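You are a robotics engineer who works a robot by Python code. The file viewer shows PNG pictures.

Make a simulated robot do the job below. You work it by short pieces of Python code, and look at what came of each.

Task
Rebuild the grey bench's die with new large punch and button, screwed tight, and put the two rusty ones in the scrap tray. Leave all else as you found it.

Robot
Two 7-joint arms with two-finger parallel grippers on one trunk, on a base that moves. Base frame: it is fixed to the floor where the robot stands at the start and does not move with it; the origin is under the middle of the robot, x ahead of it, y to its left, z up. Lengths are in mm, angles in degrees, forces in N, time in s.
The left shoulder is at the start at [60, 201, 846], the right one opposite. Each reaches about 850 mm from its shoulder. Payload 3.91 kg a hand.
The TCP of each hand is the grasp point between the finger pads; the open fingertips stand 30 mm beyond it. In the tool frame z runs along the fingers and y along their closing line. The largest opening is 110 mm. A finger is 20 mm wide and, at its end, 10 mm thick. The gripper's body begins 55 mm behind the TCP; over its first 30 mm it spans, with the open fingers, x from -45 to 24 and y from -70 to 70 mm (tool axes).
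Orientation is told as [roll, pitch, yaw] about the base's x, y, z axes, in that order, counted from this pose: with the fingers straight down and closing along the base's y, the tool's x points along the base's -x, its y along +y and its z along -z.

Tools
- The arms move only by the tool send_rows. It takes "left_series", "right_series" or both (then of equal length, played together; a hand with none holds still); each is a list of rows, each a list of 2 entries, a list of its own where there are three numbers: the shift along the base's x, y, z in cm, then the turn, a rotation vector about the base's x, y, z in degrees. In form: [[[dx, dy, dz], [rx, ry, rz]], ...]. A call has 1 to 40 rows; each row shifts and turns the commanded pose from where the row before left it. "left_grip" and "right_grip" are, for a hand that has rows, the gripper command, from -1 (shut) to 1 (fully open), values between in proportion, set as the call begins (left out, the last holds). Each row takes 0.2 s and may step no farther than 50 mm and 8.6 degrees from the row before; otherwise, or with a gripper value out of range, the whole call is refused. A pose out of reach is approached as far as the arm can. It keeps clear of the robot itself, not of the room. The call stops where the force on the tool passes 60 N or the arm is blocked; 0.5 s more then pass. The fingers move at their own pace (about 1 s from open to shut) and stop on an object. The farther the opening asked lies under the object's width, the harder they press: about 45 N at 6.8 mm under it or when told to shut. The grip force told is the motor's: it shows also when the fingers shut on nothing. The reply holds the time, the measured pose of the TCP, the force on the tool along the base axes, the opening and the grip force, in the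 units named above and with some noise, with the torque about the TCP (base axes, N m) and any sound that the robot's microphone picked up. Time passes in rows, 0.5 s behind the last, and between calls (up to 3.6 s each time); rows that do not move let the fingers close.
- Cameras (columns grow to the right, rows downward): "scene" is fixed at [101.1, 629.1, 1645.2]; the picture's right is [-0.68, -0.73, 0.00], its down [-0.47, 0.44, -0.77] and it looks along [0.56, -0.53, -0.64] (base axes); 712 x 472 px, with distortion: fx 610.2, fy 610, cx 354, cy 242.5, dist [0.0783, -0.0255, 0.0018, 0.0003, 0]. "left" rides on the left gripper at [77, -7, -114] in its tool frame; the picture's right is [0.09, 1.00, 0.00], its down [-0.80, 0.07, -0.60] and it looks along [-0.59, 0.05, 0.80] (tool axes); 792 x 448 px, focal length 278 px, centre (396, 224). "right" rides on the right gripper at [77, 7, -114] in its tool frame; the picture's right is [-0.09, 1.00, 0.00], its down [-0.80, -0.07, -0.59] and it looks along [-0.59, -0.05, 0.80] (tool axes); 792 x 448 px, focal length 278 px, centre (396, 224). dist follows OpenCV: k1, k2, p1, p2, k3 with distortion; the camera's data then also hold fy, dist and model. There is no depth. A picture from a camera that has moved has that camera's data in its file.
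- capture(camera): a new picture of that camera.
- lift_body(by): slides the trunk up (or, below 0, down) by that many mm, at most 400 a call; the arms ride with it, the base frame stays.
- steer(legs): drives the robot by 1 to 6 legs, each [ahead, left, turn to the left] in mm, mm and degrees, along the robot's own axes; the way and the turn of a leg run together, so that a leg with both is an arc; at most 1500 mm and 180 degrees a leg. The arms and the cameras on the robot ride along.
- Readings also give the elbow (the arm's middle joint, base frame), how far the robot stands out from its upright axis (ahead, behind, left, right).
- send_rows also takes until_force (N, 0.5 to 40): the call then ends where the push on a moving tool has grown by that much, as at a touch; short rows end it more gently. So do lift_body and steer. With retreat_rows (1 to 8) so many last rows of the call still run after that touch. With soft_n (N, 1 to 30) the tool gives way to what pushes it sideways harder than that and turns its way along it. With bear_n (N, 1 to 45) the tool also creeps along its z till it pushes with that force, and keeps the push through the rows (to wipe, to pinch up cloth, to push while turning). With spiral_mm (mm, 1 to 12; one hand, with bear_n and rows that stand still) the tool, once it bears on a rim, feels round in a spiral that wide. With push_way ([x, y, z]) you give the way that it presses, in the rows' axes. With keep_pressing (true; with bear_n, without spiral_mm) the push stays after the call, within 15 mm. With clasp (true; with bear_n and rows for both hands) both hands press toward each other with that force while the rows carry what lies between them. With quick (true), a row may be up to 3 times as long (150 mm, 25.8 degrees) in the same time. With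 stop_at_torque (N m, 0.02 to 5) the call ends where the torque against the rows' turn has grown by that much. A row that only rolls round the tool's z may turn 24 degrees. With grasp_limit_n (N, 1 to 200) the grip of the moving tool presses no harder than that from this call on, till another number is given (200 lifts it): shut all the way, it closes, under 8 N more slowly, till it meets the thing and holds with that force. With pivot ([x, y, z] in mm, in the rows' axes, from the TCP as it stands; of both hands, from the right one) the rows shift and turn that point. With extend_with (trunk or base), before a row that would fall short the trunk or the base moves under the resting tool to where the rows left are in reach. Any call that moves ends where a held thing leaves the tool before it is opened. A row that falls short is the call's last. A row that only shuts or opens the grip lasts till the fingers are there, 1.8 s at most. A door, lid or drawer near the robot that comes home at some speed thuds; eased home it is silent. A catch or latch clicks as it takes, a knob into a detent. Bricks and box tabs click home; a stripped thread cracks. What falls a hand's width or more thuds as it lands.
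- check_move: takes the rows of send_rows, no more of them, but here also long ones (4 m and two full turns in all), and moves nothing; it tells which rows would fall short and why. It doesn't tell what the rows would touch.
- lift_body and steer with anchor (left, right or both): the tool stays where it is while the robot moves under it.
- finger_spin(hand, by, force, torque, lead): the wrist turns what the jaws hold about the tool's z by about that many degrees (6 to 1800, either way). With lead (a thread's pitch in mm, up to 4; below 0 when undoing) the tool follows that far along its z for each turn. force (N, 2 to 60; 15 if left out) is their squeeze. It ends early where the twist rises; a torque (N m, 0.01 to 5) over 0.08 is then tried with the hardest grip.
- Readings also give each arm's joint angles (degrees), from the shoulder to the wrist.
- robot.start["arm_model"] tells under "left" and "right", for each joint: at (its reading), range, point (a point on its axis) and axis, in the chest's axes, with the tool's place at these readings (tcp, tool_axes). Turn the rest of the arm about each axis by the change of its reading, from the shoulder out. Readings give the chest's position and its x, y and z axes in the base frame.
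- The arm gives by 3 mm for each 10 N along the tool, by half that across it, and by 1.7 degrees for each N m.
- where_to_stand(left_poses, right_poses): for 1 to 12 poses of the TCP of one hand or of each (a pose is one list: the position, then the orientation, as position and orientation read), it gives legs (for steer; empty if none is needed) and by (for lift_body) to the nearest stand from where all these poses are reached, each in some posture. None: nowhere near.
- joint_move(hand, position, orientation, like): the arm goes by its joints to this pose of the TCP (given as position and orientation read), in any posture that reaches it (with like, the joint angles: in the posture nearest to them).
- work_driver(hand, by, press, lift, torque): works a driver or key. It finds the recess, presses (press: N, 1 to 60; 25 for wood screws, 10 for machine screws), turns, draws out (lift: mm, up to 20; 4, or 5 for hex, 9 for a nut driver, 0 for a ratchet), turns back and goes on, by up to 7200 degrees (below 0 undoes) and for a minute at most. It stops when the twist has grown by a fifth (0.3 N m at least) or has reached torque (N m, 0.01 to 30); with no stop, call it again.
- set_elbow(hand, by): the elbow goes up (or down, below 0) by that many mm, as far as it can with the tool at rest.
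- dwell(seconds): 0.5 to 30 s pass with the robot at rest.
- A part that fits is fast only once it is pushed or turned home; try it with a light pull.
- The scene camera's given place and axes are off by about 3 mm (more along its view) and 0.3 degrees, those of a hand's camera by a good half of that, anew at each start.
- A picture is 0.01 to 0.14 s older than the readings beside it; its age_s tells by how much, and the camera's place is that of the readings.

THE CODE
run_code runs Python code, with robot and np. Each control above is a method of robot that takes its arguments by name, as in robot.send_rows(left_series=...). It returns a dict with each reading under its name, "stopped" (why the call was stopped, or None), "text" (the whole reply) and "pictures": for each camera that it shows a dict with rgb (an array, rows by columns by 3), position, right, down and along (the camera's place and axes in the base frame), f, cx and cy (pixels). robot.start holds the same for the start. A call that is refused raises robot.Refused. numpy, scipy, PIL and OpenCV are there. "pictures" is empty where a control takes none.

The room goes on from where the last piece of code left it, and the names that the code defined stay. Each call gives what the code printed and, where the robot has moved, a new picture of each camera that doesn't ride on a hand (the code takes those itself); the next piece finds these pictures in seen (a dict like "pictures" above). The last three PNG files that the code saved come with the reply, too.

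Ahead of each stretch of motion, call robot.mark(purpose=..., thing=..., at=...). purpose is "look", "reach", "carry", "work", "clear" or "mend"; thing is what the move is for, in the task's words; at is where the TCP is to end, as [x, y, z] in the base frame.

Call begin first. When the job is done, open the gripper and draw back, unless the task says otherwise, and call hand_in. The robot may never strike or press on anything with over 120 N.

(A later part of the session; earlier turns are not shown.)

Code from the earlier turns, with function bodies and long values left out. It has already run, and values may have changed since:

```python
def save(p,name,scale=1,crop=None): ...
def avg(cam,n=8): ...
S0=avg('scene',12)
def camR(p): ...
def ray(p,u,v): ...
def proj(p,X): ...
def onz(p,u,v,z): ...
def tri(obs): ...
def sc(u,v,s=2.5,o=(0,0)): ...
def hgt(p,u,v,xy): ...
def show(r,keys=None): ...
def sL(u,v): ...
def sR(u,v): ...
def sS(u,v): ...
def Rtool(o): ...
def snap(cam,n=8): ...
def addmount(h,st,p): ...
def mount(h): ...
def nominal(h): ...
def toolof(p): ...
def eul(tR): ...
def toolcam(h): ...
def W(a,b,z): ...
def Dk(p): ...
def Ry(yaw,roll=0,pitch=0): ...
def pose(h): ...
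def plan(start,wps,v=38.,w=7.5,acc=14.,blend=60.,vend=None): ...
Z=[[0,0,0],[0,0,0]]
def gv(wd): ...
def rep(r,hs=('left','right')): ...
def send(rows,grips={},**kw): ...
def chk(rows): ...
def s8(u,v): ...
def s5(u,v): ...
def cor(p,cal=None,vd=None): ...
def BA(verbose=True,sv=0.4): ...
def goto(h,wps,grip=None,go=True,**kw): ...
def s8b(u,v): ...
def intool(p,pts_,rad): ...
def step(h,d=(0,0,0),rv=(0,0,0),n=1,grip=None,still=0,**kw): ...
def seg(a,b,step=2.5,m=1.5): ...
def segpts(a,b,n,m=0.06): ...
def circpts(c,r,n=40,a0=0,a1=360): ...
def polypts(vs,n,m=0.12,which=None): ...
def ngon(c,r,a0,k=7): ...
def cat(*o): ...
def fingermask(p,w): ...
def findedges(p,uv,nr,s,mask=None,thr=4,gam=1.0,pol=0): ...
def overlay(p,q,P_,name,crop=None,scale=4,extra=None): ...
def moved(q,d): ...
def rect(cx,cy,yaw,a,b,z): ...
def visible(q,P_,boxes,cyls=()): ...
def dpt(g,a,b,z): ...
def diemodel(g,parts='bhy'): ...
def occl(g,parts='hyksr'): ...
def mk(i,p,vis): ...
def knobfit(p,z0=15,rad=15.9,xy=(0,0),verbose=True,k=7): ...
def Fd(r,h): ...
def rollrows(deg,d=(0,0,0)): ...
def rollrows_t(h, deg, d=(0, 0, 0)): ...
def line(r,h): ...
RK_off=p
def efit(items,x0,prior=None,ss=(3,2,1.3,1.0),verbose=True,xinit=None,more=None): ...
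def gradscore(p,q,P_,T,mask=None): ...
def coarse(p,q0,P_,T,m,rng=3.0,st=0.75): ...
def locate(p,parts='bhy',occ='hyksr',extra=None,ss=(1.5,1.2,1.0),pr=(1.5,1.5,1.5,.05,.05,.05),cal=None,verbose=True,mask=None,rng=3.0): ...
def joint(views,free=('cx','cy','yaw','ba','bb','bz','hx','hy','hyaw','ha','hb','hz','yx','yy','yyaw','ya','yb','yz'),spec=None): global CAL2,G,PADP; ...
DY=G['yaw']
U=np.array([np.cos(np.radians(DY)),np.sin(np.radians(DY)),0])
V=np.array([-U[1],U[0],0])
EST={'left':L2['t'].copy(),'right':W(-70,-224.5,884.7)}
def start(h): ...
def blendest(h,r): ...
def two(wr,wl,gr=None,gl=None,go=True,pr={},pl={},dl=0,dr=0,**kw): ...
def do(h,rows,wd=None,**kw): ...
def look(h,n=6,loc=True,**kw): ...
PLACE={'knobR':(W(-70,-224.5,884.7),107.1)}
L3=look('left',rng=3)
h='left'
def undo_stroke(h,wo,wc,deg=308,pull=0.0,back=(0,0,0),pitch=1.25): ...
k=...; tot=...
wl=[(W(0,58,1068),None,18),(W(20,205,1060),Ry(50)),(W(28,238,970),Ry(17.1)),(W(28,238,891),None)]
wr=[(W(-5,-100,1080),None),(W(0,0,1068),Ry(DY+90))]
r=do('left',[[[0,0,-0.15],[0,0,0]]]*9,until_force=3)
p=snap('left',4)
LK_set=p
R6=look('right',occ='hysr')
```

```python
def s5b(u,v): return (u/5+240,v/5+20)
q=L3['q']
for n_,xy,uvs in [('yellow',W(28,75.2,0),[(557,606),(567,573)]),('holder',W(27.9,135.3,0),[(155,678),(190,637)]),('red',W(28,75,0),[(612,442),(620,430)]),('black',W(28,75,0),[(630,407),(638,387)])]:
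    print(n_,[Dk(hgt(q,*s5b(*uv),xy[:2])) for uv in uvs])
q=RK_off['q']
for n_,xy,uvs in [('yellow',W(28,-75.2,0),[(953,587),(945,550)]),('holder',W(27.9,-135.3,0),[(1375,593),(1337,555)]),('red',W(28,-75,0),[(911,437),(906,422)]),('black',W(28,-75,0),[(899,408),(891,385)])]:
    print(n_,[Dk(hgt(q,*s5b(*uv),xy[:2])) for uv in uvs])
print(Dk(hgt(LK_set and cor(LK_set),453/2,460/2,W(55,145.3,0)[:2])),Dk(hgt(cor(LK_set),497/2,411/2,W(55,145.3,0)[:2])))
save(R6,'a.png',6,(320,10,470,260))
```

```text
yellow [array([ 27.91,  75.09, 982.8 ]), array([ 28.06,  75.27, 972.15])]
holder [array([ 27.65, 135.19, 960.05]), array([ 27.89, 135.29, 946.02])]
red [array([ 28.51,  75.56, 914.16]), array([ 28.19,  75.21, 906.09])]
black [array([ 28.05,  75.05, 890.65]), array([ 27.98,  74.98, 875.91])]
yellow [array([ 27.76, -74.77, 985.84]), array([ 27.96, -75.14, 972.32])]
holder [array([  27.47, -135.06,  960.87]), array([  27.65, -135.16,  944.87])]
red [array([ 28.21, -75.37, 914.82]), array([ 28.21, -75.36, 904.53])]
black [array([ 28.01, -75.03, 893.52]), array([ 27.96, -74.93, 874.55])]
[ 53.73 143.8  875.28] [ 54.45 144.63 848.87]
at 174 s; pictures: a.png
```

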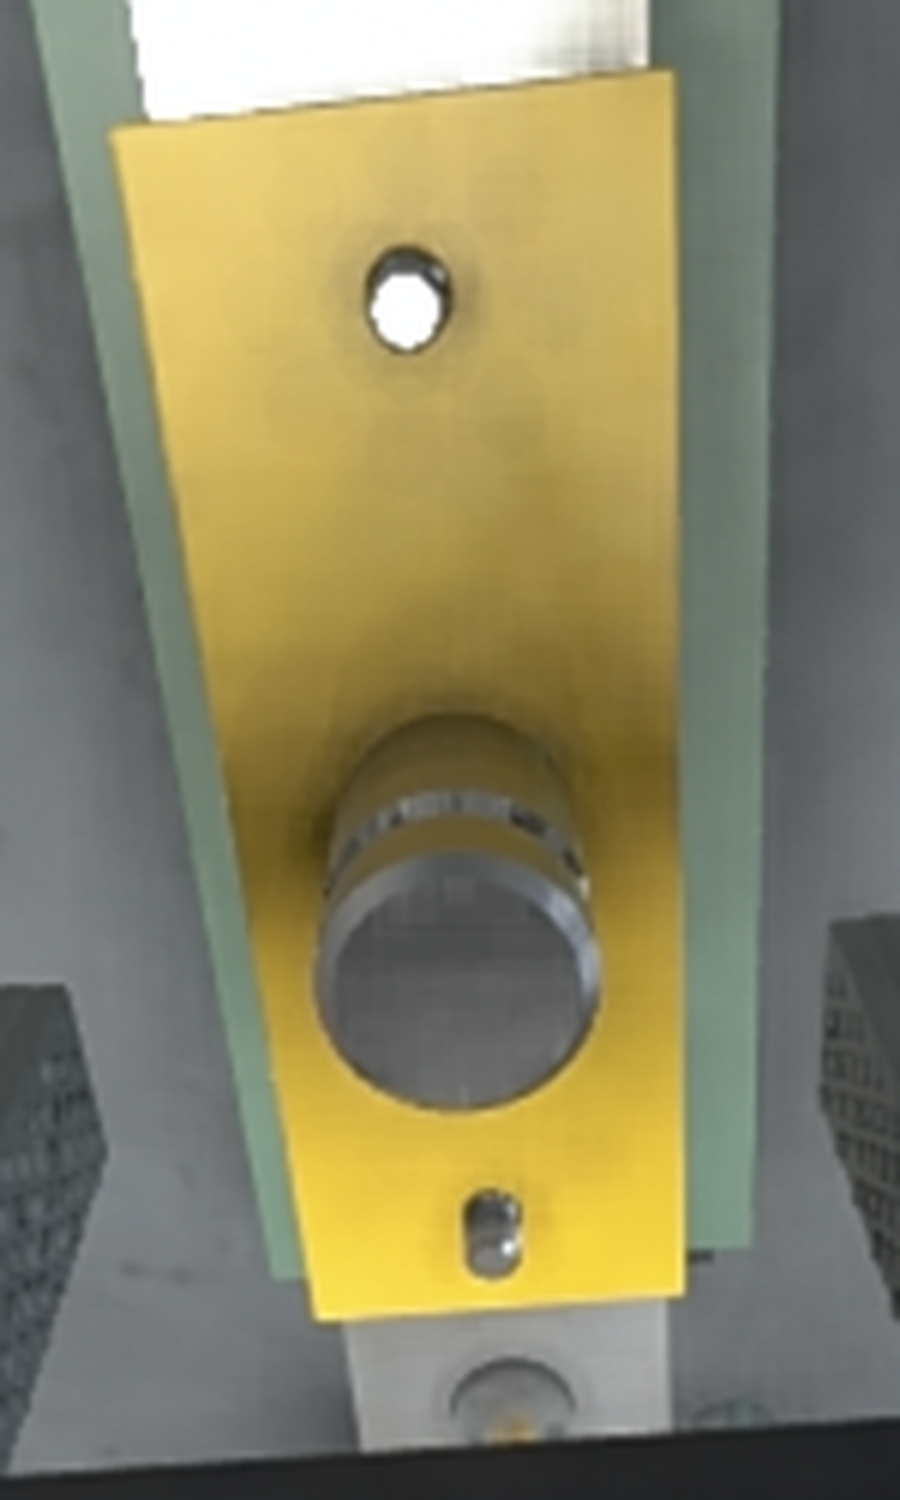

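```python
robot.mark(purpose='reach',thing="the die's yellow top plate",at=W(0,0,1003.5).tolist())
two([(W(0,0,1040),None),(W(0,0,1003.5),Ry(DY+90))],[(W(28,238,960),Ry(17.1)),(W(15,235,1070),Ry(DY-90))],gl=42,dl=3,pr=dict(v=16,acc=7))
R7=look('right',occ='hysr'); overlay(R7,R7['q'],R7['used'],'b.png',scale=2)
L4=look('left',occ='hysr',loc=False); save(L4,'a.png',2)
```

```text
t 178.0 stopped: None ["left joints allow a turn about the tool's z of: [110.0, -310.0]", "right joints allow a turn about the tool's z of: [290.0, -150.0]"]
  right pos [699.1, 104.6, 1003.9] die [  -0.46    0.06 1003.9 ] ori [0.0, -0.2, 107.2] F(die) [-0.51  0.05  0.6 ] T [-0.01, -0.01, -0.02] w 71.7 g 0.0 
     j [-8.3, 32.6, 28.4, 98.4, -33.7, 68.5, -38.2] elb [593.4, -169.8, 1321.6]
  left pos [646.1, 335.4, 1070.1] die [  16.68  236.25 1070.1 ] ori [-0.3, -0.1, -73.1] F(die) [ 0.07 -0.12  1.  ] T [0.01, 0.04, 0.01] w 41.9 g 0.1 
     j [-12.5, 16.8, 0.9, 94.0, -20.2, 75.1, -70.7] elb [341.8, 349.2, 1357.7]
    right est [  -0.     0.  1003.5] cam-pose die [   0.45    0.7  1002.63] [  0.15  -0.19 106.99]
    left est [  15.  235. 1070.] cam-pose die [  16.32  236.53 1071.14] [ -0.27  -0.2  -73.08]
located n 120 med 0.089 d [-0.5  -0.94  1.01  0.01 -0.11  0.03] sd [0.03 0.03 0.09] tool die [  -0.31   -0.05 1003.64] [  0.04  -0.17 107.02]
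   est was [  -0.     0.  1003.5]
at 178 s; pictures: scene, b.png, a.png
```

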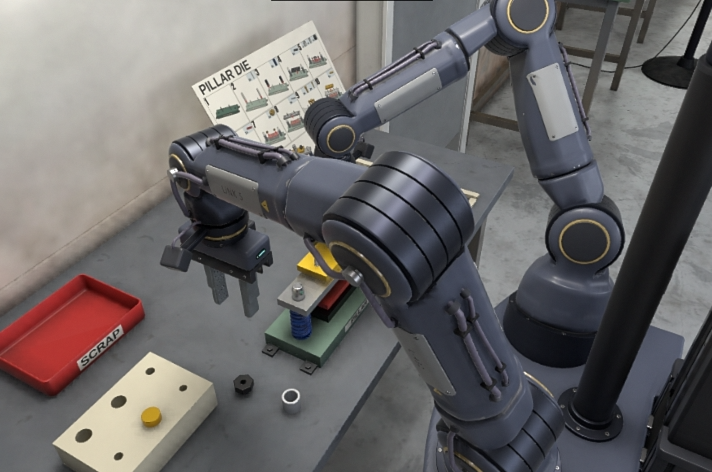

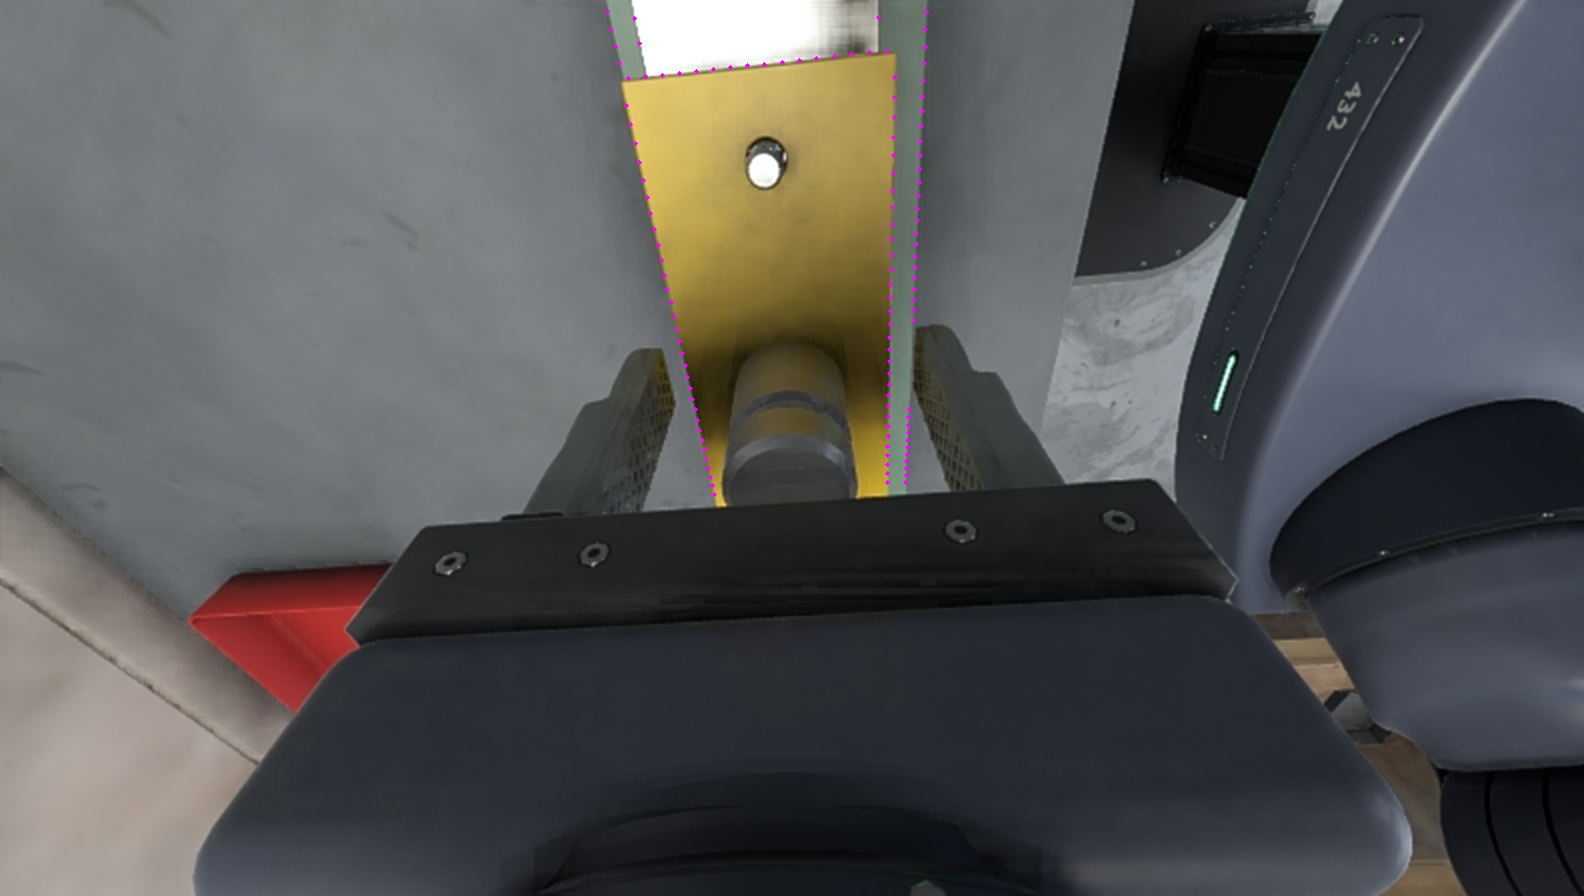

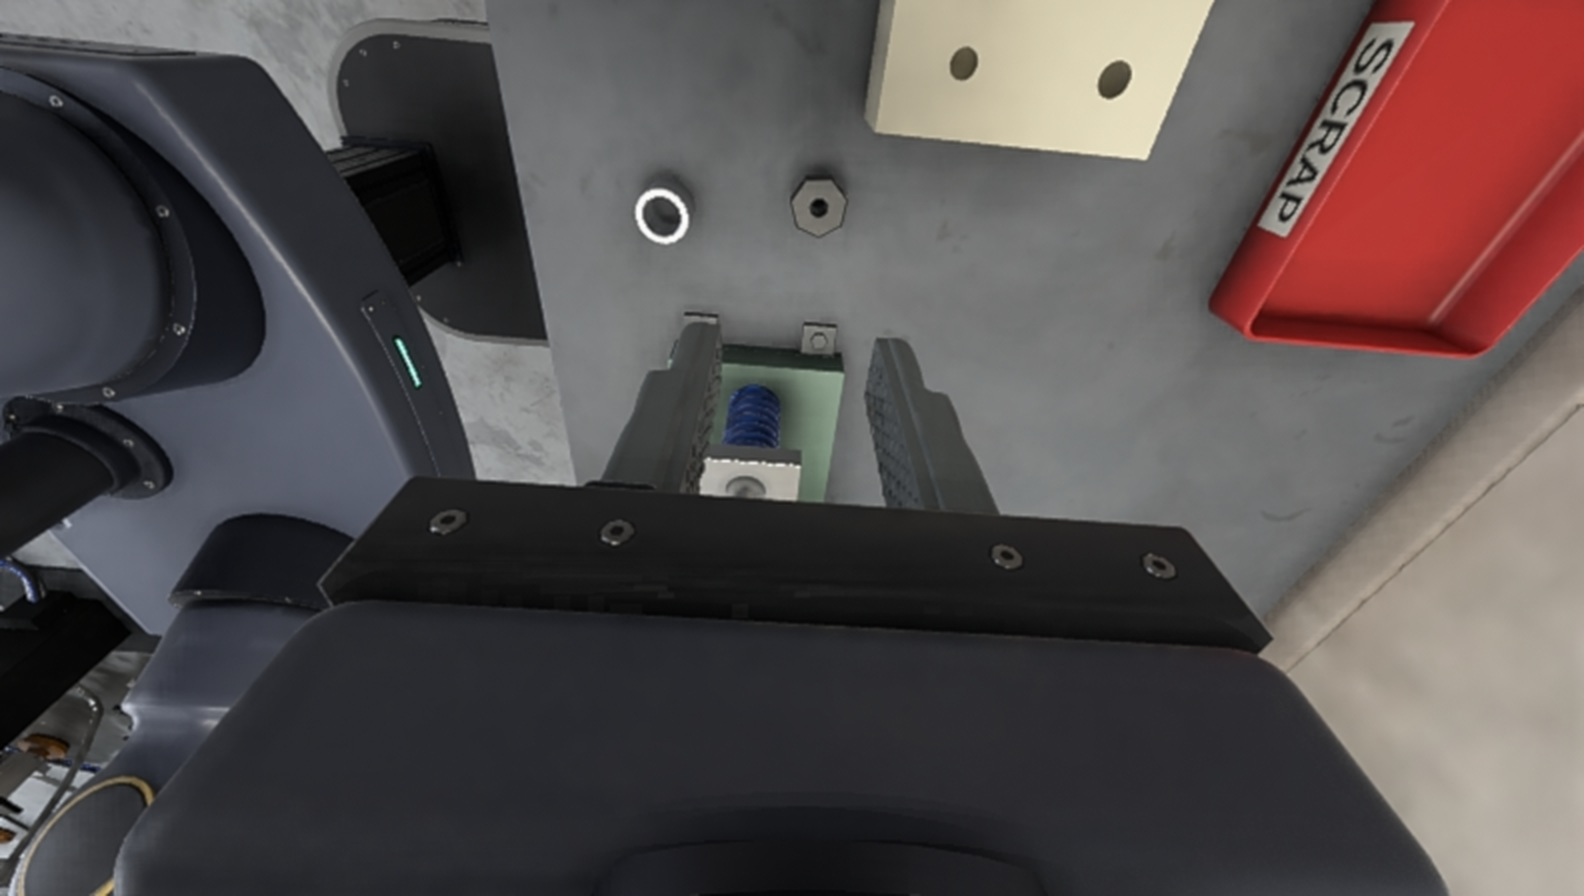

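```python
h='right'
def up(d,n): return [[[0,0,d/10/n],[0,0,0]]]*n
def shift(d,n=1,rv=(0,0,0)): return [[(np.array(d,float)/10/n).round(5).tolist(),(np.array(rv,float)/n).round(5).tolist()]]*n
r=do(h,shift(0.25*U)+[Z]*3,44)
RY_grip=look(h,occ='hysr')
robot.mark(purpose='carry',thing="the die's yellow top plate",at=W(60,-255,881).tolist())
r=do(h,up(2,1)+up(30,7)+[Z]*2,until_force=25)
RY_up=look(h,loc=False); save(RY_up,'a.png',2)
```

```text
t 179.3 None die [  -0.23   -0.22 1004.3 ] ori [0.1, -0.2, 107.2] F [ 0.96 -0.61  0.3 ] T [0.0, 0.01, -0.03] w 55.9 g 44.9 j7 -38.3 []
   mean F [ 0.09 -0.08 -0.06]
located n 89 med 0.079 d [-0.48 -0.92  1.    0.02 -0.07  0.07] sd [0.03 0.03 0.1 ] tool die [  -0.03   -0.29 1004.  ] [  0.13  -0.16 107.06]
   est was [  -0.06   -0.05 1003.64]
 t 181.7 None die [   0.44    0.62 1035.8 ] ori [0.1, -0.2, 107.2] F [ 0.06  0.19 -8.8 ] T [0.0, -0.02, 0.01] w 55.9 g 44.8 j7 -39.6 []
   mean F [-0.17 -0.27 -9.82]
at 182 s; pictures: scene, a.png
```

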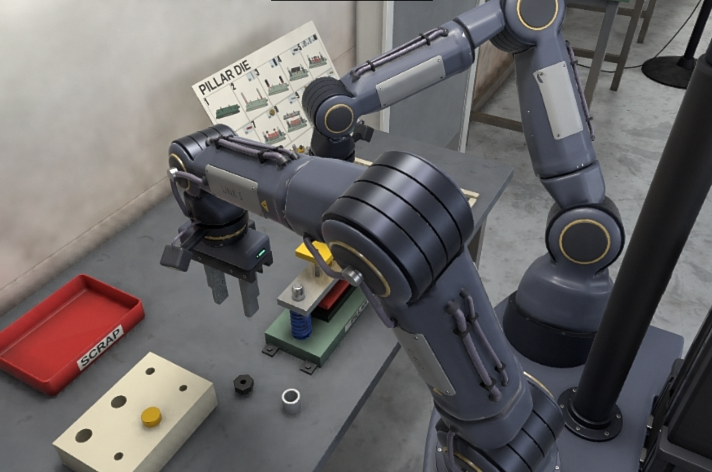

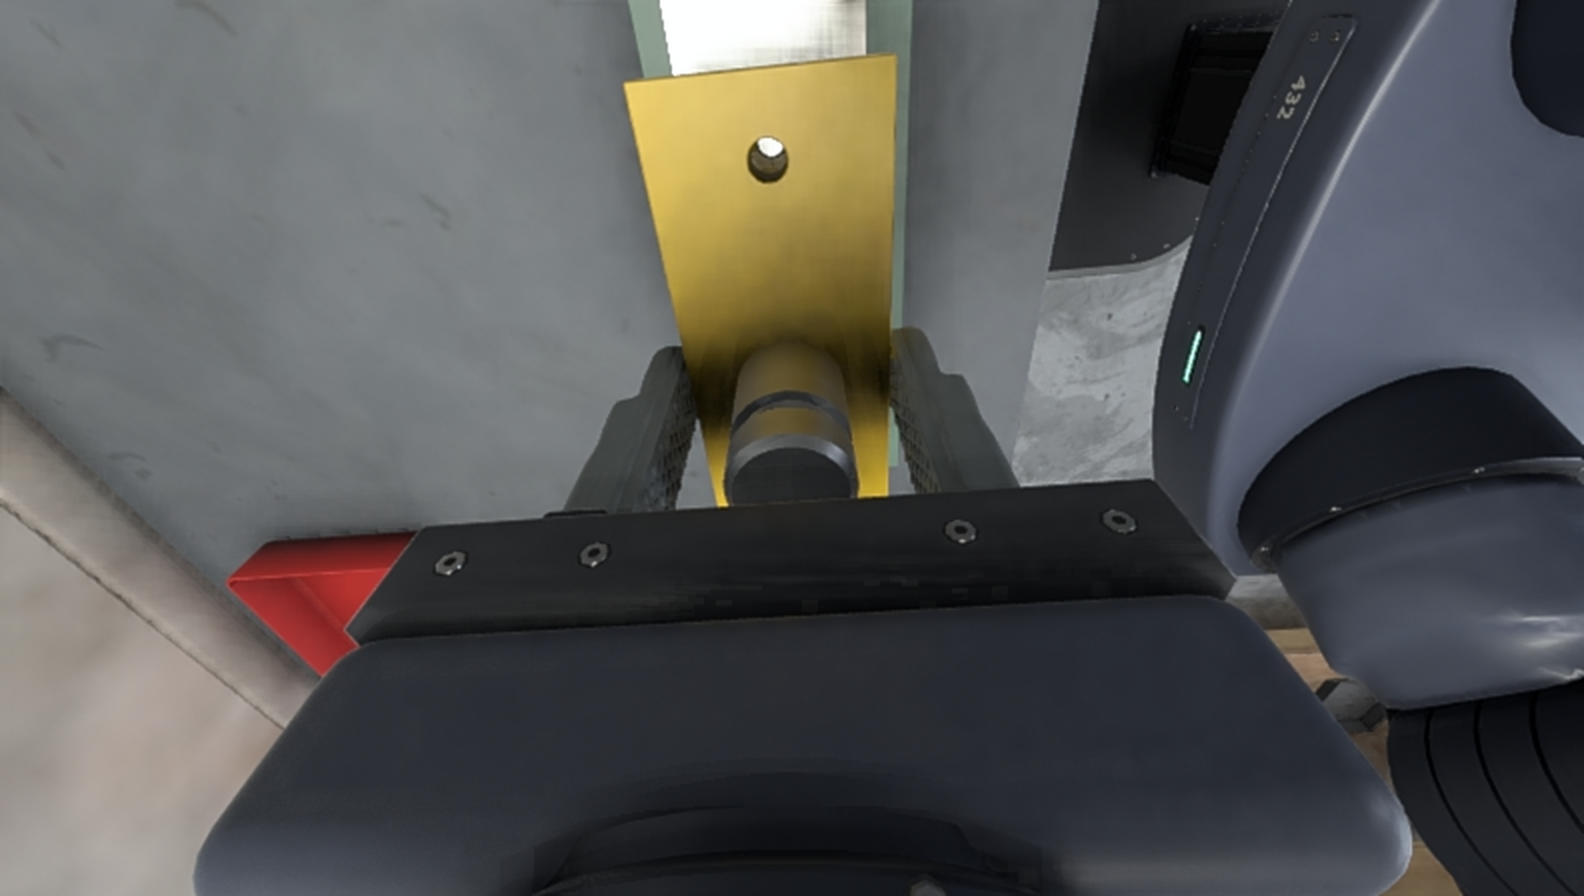

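```python
wr=[(W(10,-60,1052),None),(W(55,-250,1030),None),(W(55,-255,887),None)]
wl=[(W(0,60,1065),None),(W(0,0,1045),Ry(DY-90))]
two(wr,wl,go=False,dl=4,pr=dict(v=32,acc=9))
two(wr,wl,dl=4,pr=dict(v=32,acc=9),gl=42)
r=do('right',up(-12,8),until_force=11); print(Dk(EST['right']))
RY_set=look('right',loc=False); save(RY_set,'a.png',2); PLACE['yellow']=(EST['right'].copy(),DY+90)
L5=look('left',parts='bh',occ='hr'); overlay(L5,L5['q'],L5['used'],'b.png',scale=2); save(L5,'c.png',6,(310,10,480,250))
```

```text
{'right': 16, 'left': 13}
16 rows: every row is in reach
t 185.9 stopped: None ["left joints allow a turn about the tool's z of: [150.0, -270.0]", "right joints allow a turn about the tool's z of: [310.0, -110.0]"]
  right pos [827.5, -121.2, 887.9] die [  55.93 -253.49  887.9 ] ori [0.1, -0.2, 107.2] F(die) [  1.13   0.28 -10.6 ] T [0.02, -0.01, 0.0] w 55.9 g 44.8 
     j [23.5, 34.6, 17.8, 97.3, -38.3, 52.9, -74.0] elb [618.8, -257.4, 1282.9]
  left pos [699.5, 105.3, 1045.2] die [   0.13    0.61 1045.2 ] ori [0.0, 0.4, -72.9] F(die) [-0.21 -0.67  0.5 ] T [0.04, 0.02, 0.0] w 41.9 g 0.1 
     j [-34.7, 37.2, 8.1, 84.3, -20.9, 73.9, -40.1] elb [445.7, 264.5, 1338.8]
    right est [  55. -255.  887.] cam-pose die [  56.38 -255.17  886.78] [  0.14  -0.22 107.04]
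    left est [   0.    0. 1045.] cam-pose die [   0.07    0.71 1045.95] [ -0.04   0.41 -72.86]
 t 188.2 stopped in row 8 (right hand): the force on the tool changed by as much as was asked; the commanded pose now lies on the row's line, as far along as the tool got die [  55.38 -254.27  879.5 ] ori [0.1, -0.2, 107.2] F [-0.2   0.37 -7.1 ] T [0.0, -0.04, 0.03] w 55.9 g 44.9 j7 -73.7 []
[  55.95 -254.71  879.38]
located n 125 med 0.095 d [-0.54  1.07  0.87  0.03 -0.09  0.04] sd [0.14 0.38 0.14] tool die [  -0.13    1.71 1046.69] [  0.04   0.43 -72.82]
   est was [   0.    0. 1045.]
at 188 s; pictures: scene, a.png, b.png, c.png
```

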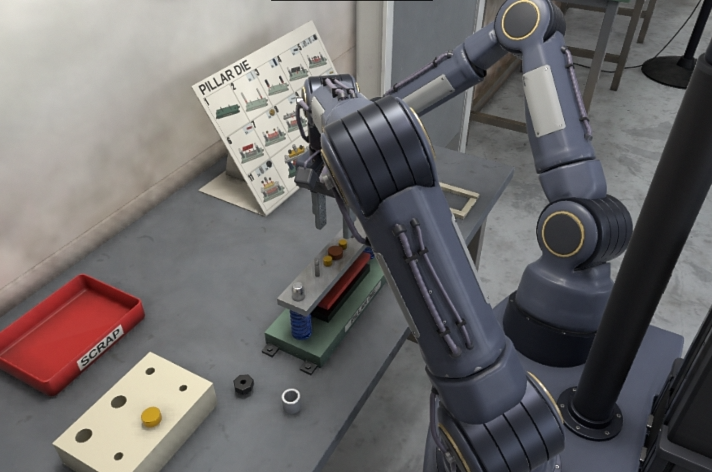

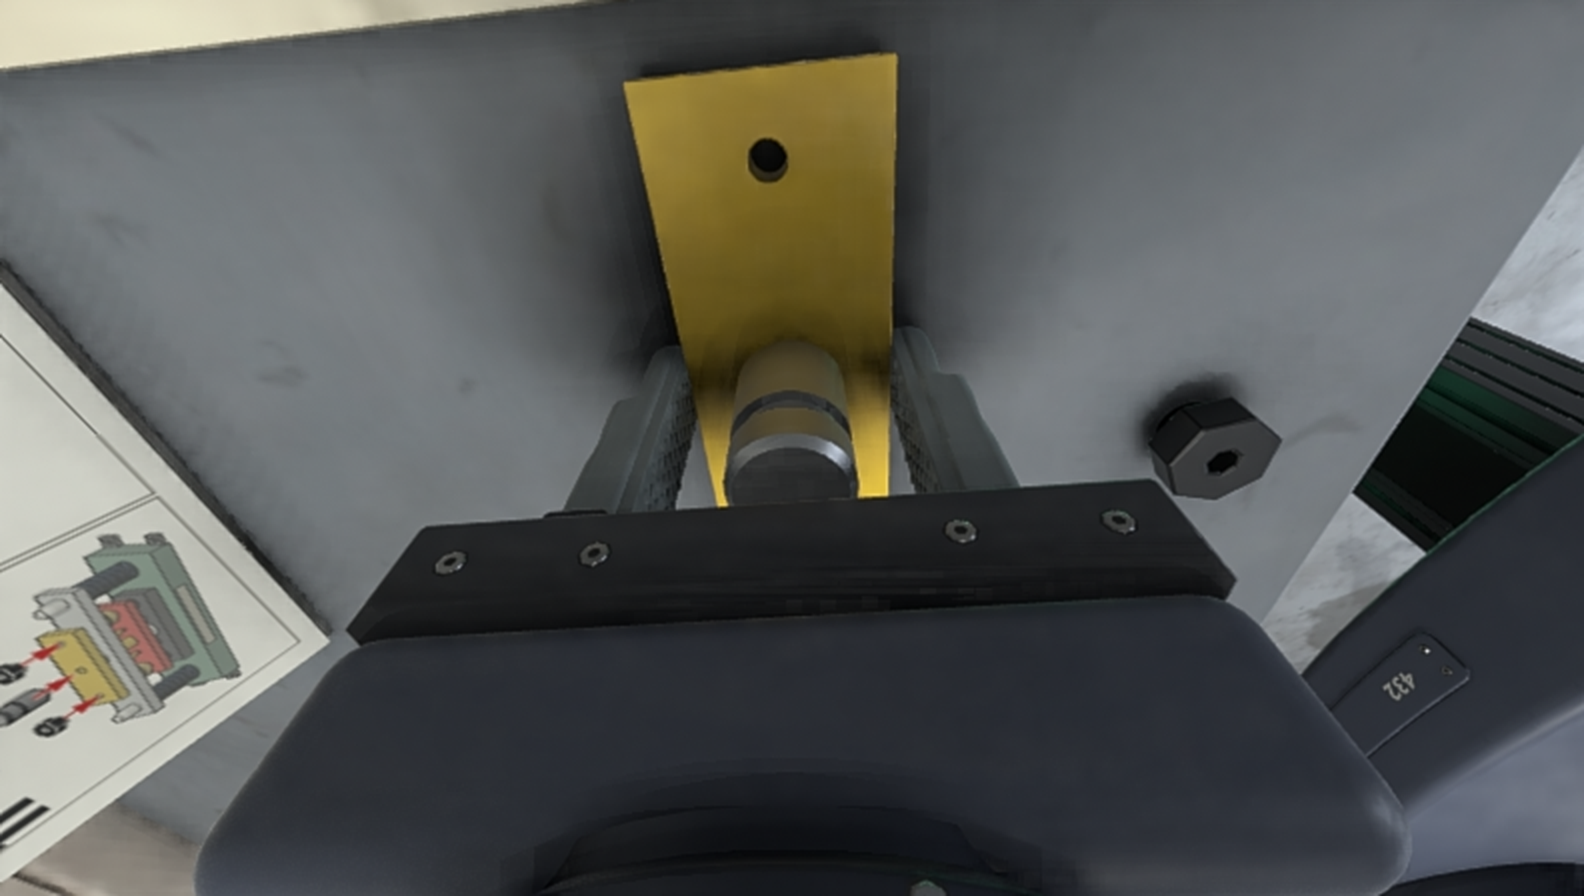

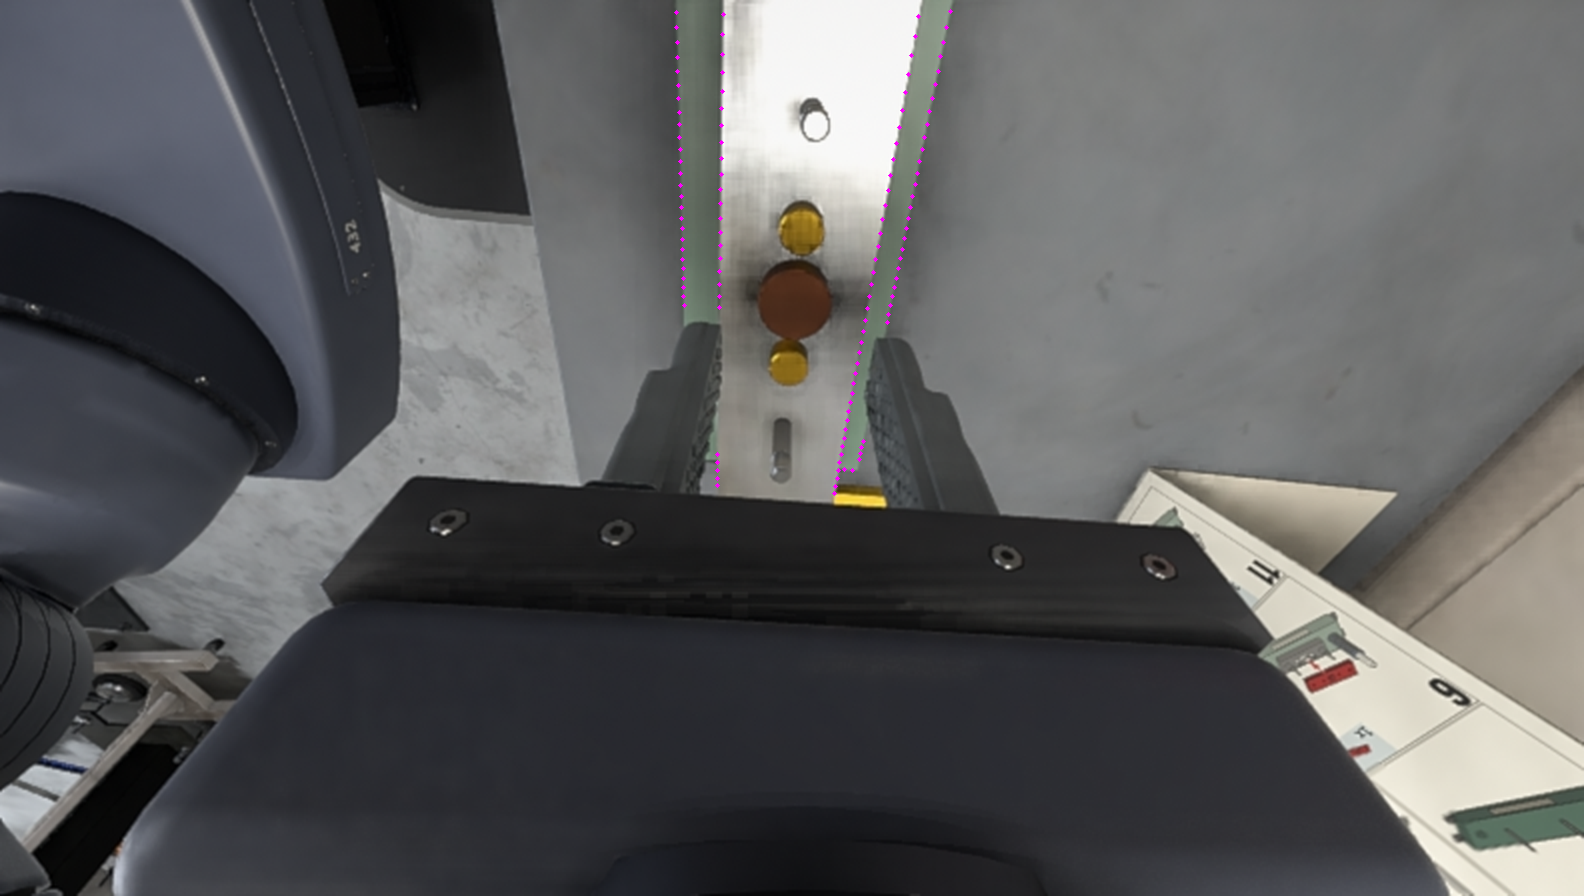

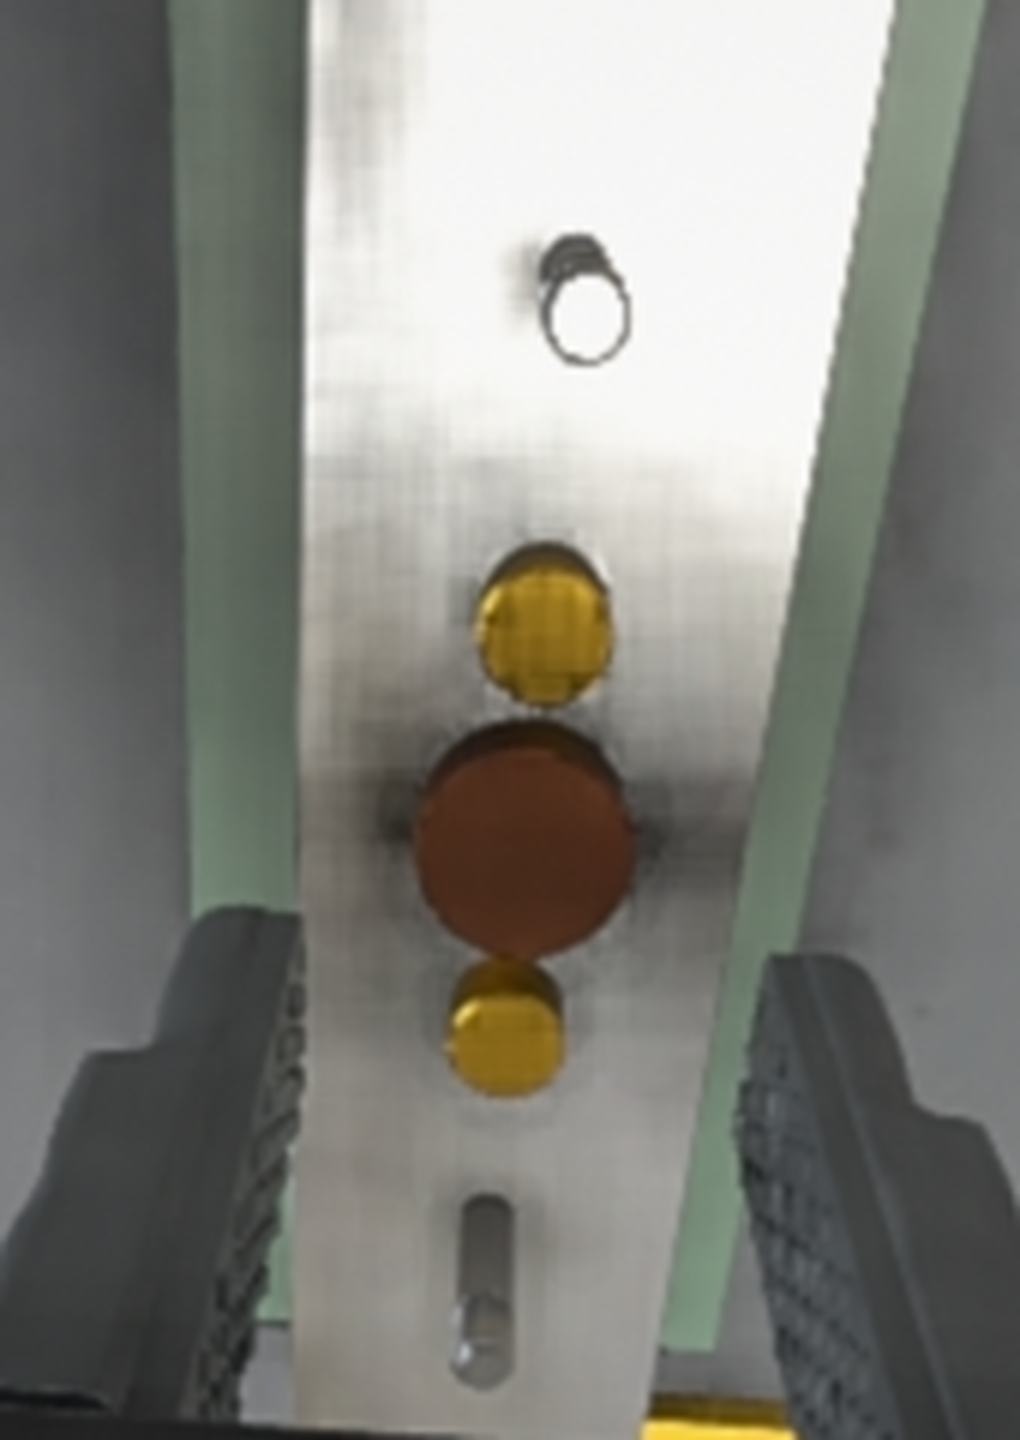

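```python
def circfit(p,c0,r0,q=None,free='xyr',a0=0,a1=360,ss=(3,2,1.2,1.0),mask=True,verbose=True,n=48):
    q=q or p['q']; pr=[5 if 'x' in free else 1e-3,5 if 'y' in free else 1e-3,5 if 'z' in free else 1e-3,3 if 'r' in free else 1e-3]
    x=efit([(p,lambda x:(q,*circpts(x[:3],x[3],n,a0,a1)),fingermask(p,p['w']) if mask else None)],np.r_[c0,r0],pr,ss=ss,verbose=False)
    if verbose: print('circle',Dk(x[:3]) if 'tool' not in free else x[:3],'r',round(x[3],2),'n',int(efit.dat[0][2].sum()),'med',round(efit.med,2),'sd',efit.sd)
    return x
a=circfit(L5,W(0,0,972.2),13.5); b=circfit(L5,W(0,27,972.2),8); c=circfit(L5,W(0,-27,972.2),8); d=circfit(L5,W(0,58,995.5),3.5,ss=(2,1,1))
overlay(L5,L5['q'],np.vstack([circpts(x[:3],x[3])[0] for x in(a,b,c,d)]),'a.png',(360,40,440,210),8)
# tray
q=cor(L4)
for uv in [(1250,335),(1483,352),(1212,305),(1420,0),(1372,0),(1440,322)]:
    print(uv,Dk(onz(q,uv[0]/2,uv[1]/2,849.3)),Dk(onz(q,uv[0]/2,uv[1]/2,879)))
S0c=cor(S0)
for uv in [(205,686),(353,748),(125,958),(133,990),(360,795)]:
    print(uv,Dk(onz(S0c,*sc(*uv),849.3)),Dk(onz(S0c,*sc(*uv),879)))
print(Dk(tri([(q,1250/2,335/2),(S0c,*sc(353,750))])[0]),Dk(tri([(q,1483/2,352/2),(S0c,*sc(205,686))])[0]))
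```

```text
circle [  0.     1.19 972.2 ] r 13.01 n 48 med 0.1 sd [0.05 0.05 0.   0.03]
circle [ -0.31  27.32 972.2 ] r 8.1 n 48 med 0.26 sd [0.06 0.06 0.   0.04]
circle [  0.02 -24.07 972.2 ] r 7.47 n 48 med 0.09 sd [0.05 0.05 0.   0.04]
circle [  0.14  58.99 995.5 ] r 3.5 n 48 med 0.18 sd [0.04 0.04 0.   0.03]
(1250, 335) [318.   180.66 849.3 ] [290.69 192.32 879.  ]
(1483, 352) [477.96 182.42 849.3 ] [436.49 193.92 879.  ]
(1212, 305) [282.58 198.09 849.3 ] [258.4 208.2 879. ]
(1420, 0) [299.51 349.57 849.3 ] [273.84 346.27 879.  ]
(1372, 0) [277.22 347.69 849.3 ] [253.52 344.55 879.  ]
(1440, 322) [433.36 199.81 849.3 ] [395.84 209.76 879.  ]
(205, 686) [462.4  174.21 849.3 ] [429.5  192.97 879.  ]
(353, 748) [316.54 170.02 849.3 ] [289.09 188.94 879.  ]
(125, 958) [304.54 376.13 849.3 ] [277.53 387.35 879.  ]
(133, 990) [280.11 390.34 849.3 ] [254.01 401.03 879.  ]
(360, 795) [278.11 202.3  849.3 ] [252.09 220.02 879.  ]
[279.02 196.93 890.02] [417.05 199.76 891.63]
at 188 s; pictures: a.png
```

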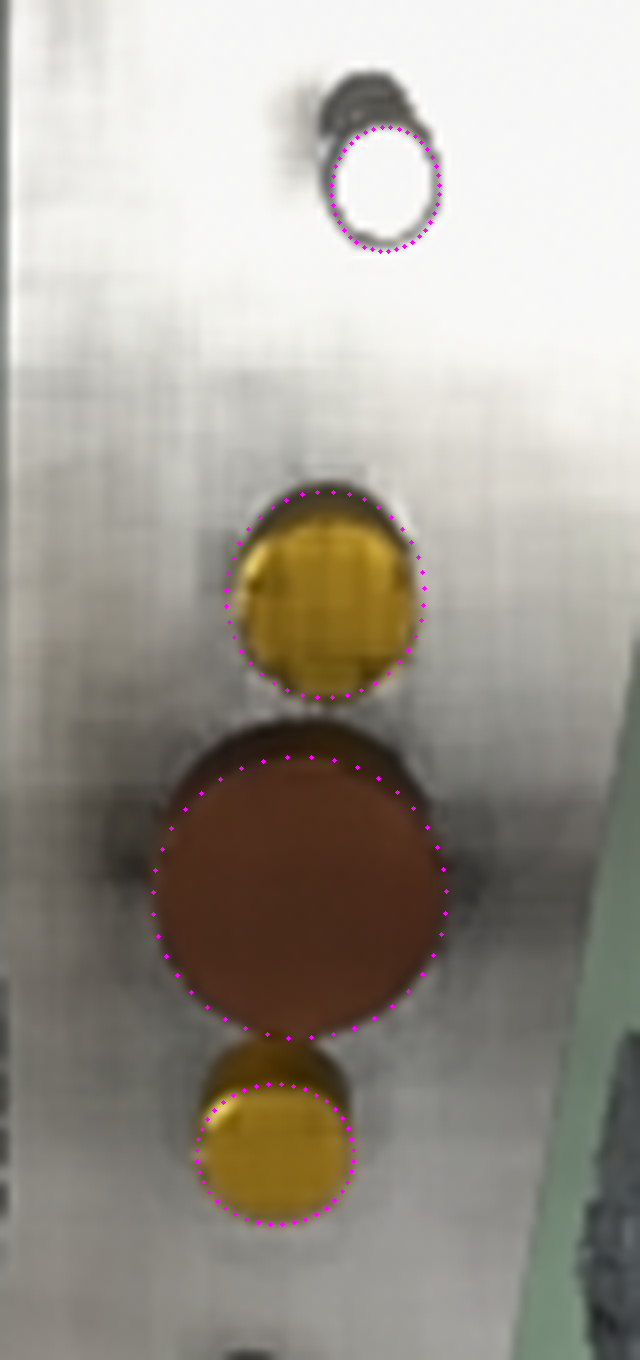

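```python
EST['left']=EST['left']-1.0*V
robot.mark(purpose='reach',thing="the rusty large punch",at=W(0,0,991.5).tolist())
e=Dk(EST['right'])
two([(W(e[0],e[1],975),None),(W(20,-245,1050),None)],[(W(0,0.1,1015),None),(W(0,0.1,991.7),Ry(DY-90))],gr=72,dr=3,pl=dict(v=14,acc=7))
STUDS=cat(circpts(W(0,58,995.5),3.5,16),circpts(W(0,-58,995.5),3.5,16))
L6=look('left',parts='bh',occ='hr',extra=circpts(W(0,58,995.5),3.5,24)); a=circfit(L6,W(0,0,972.2),13.0); overlay(L6,L6['q'],np.vstack([L6['used'],circpts(a[:3],a[3])[0]]),'a.png',(300,0,500,250),5)
R8=look('right',loc=False); save(R8,'b.png',2)
```

```text
t 190.7 stopped: None ["left joints allow a turn about the tool's z of: [150.0, -270.0]", "right joints allow a turn about the tool's z of: [260.0, -100.0]"]
  right pos [791.4, -123.5, 1050.5] die [  20.75 -245.09 1050.5 ] ori [0.0, -0.1, 107.2] F(die) [-0.18 -0.26  0.6 ] T [0.01, -0.01, 0.02] w 72.0 g 0.1 
     j [20.7, 15.4, 23.4, 94.2, -27.2, 74.2, -79.6] elb [523.5, -260.4, 1340.6]
  left pos [699.5, 105.0, 991.5] die [  0.04   0.33 991.5 ] ori [0.0, -0.1, -72.8] F(die) [ 0.54 -1.32  4.6 ] T [-0.03, 0.13, 0.04] w 41.9 g 0.0 
     j [-33.2, 40.6, 7.2, 89.4, -22.3, 65.0, -38.9] elb [461.3, 263.1, 1331.0]
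    right est [  20. -245. 1050.] cam-pose die [  19.9  -246.23 1050.2 ] [  0.16  -0.09 107.06]
    left est [  0.    0.1 991.7] cam-pose die [  0.93  -0.11 992.73] [  0.14  -0.08 -72.68]
located n 108 med 0.109 d [-0.65  0.03 -0.05  0.02 -0.04  0.01] sd [0.04 0.04 0.1 ] tool die [  0.31   0.11 992.68] [  0.18  -0.08 -72.67]
   est was [  0.    0.1 991.7]
circle [ -0.06   0.18 972.2 ] r 12.94 n 48 med 0.17 sd [0.04 0.04 0.   0.03]
at 191 s; pictures: scene, a.png, b.png
```

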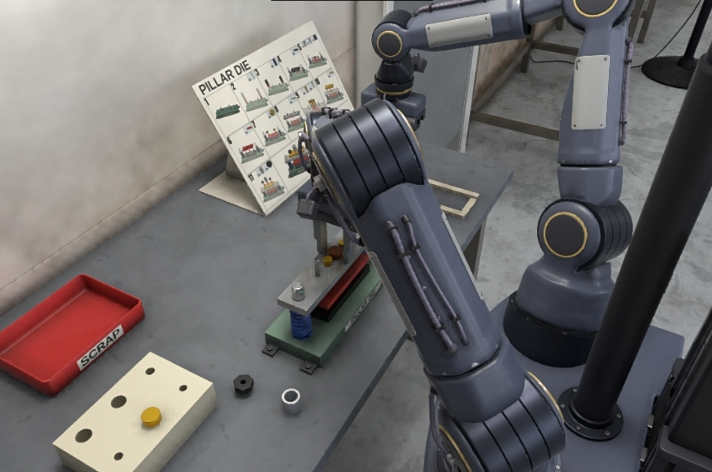

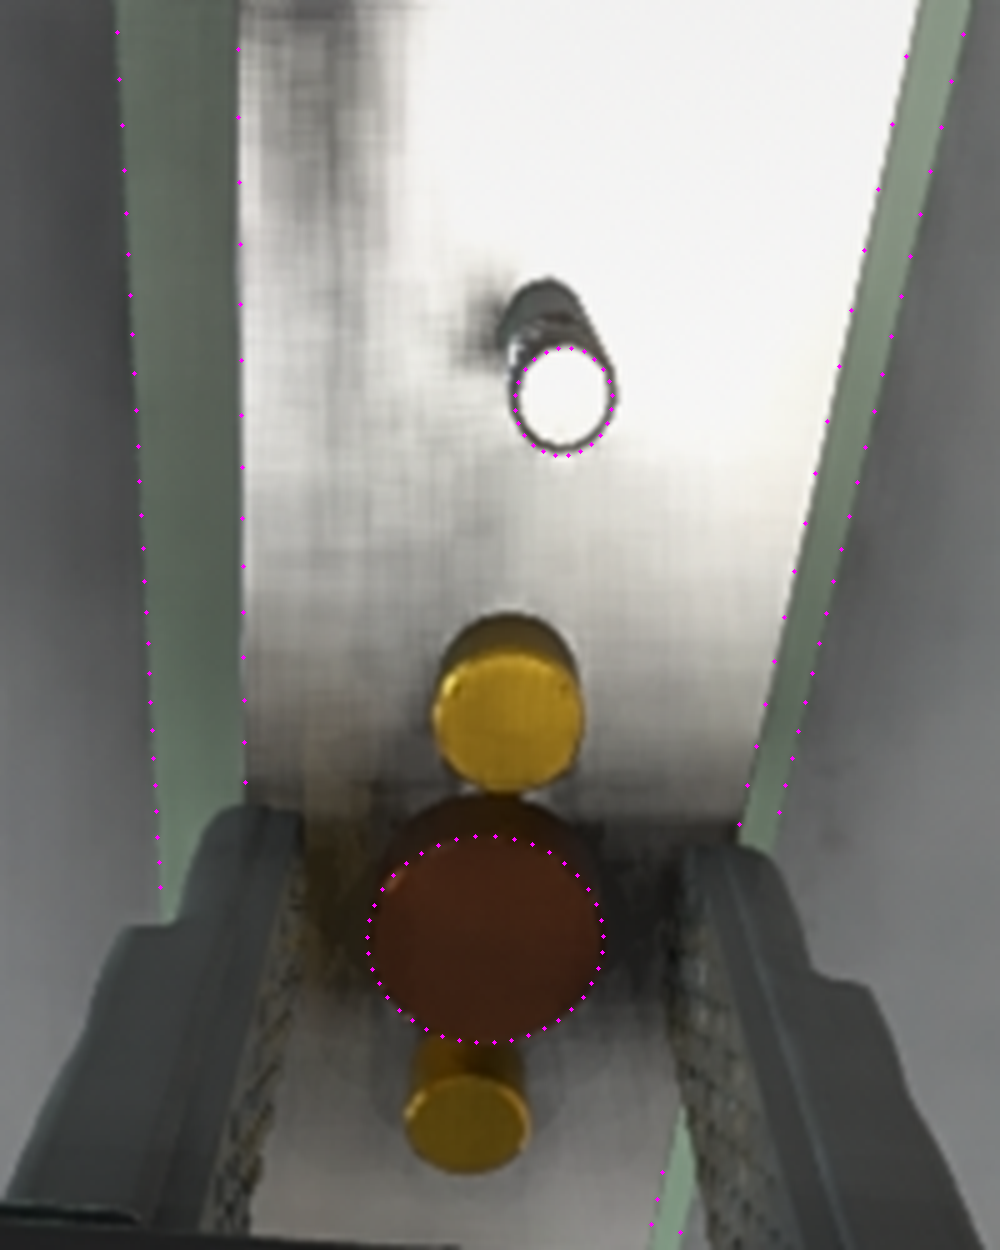

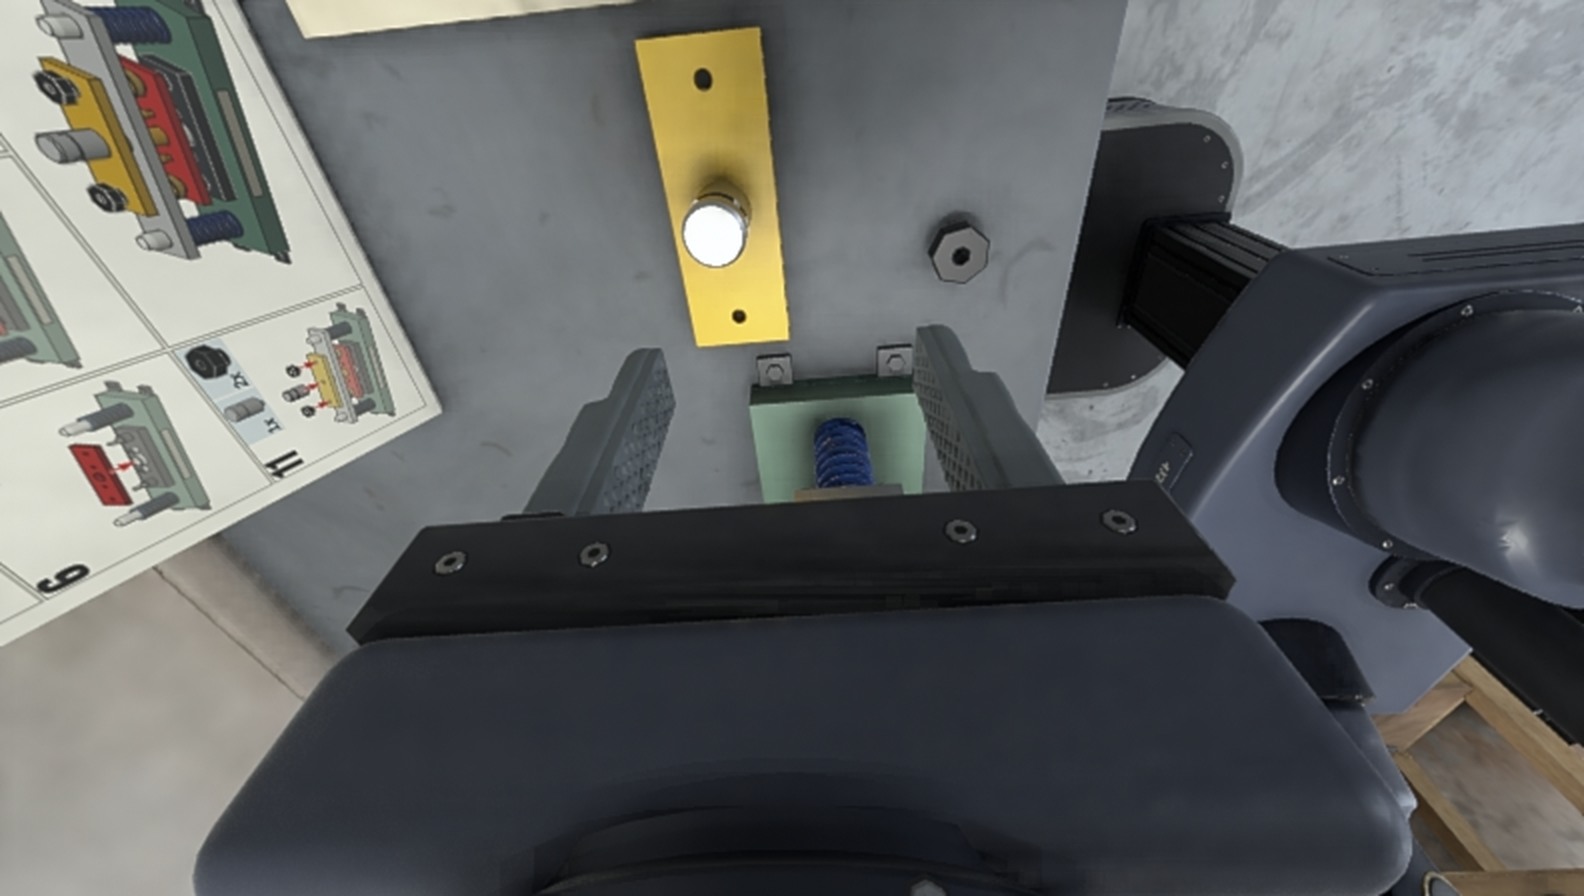

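```python
h='left'
r=do(h,shift(-0.3*U+[0,0,2.0])+[Z]*3,18)
LP_grip=look(h,parts='bh',occ='hr',extra=circpts(W(0,58,995.5),3.5,24))
robot.mark(purpose='carry',thing="the rusty large punch",at=W(315,290,910).tolist())
r=do(h,up(2,1)+up(72,15)+[Z]*2,until_force=8)
LP_up=look(h,parts='bh',occ='hr',extra=circpts(W(0,58,995.5),3.5,24)); save(LP_up,'a.png',5,(300,0,500,260))
S1=snap('scene',6); save(S1,'b.png',7,(250,150,420,350))
```

```text
t 192.1 None die [ -0.81   1.32 992.  ] ori [-0.1, 0.0, -72.8] F [ 0.04 -0.54 -0.5 ] T [-0.01, 0.03, -0.02] w 24.9 g 44.8 j7 -39.0 []
   mean F [-0.05  0.01 -0.07]
located n 118 med 0.121 d [ 0.73  0.26 -0.41  0.05 -0.09  0.06] sd [0.04 0.04 0.1 ] tool die [  0.23   0.72 992.63] [ -0.02   0.05 -72.69]
   est was [  0.01   0.11 994.68]
 t 195.9 None die [   0.19    0.49 1067.2 ] ori [-0.1, 0.0, -72.8] F [ 0.52  0.68 -1.6 ] T [0.01, 0.02, -0.03] w 24.9 g 44.5 j7 -40.5 []
   mean F [ 0.26  0.23 -1.92]
located n 142 med 0.108 d [ 1.55  0.4  -0.3   0.05 -0.15  0.06] sd [0.07 0.07 0.16] tool die [  -0.8     0.53 1068.39] [ -0.02   0.07 -72.79]
   est was [   0.23    0.72 1066.63]
at 196 s; pictures: scene, a.png, b.png
```

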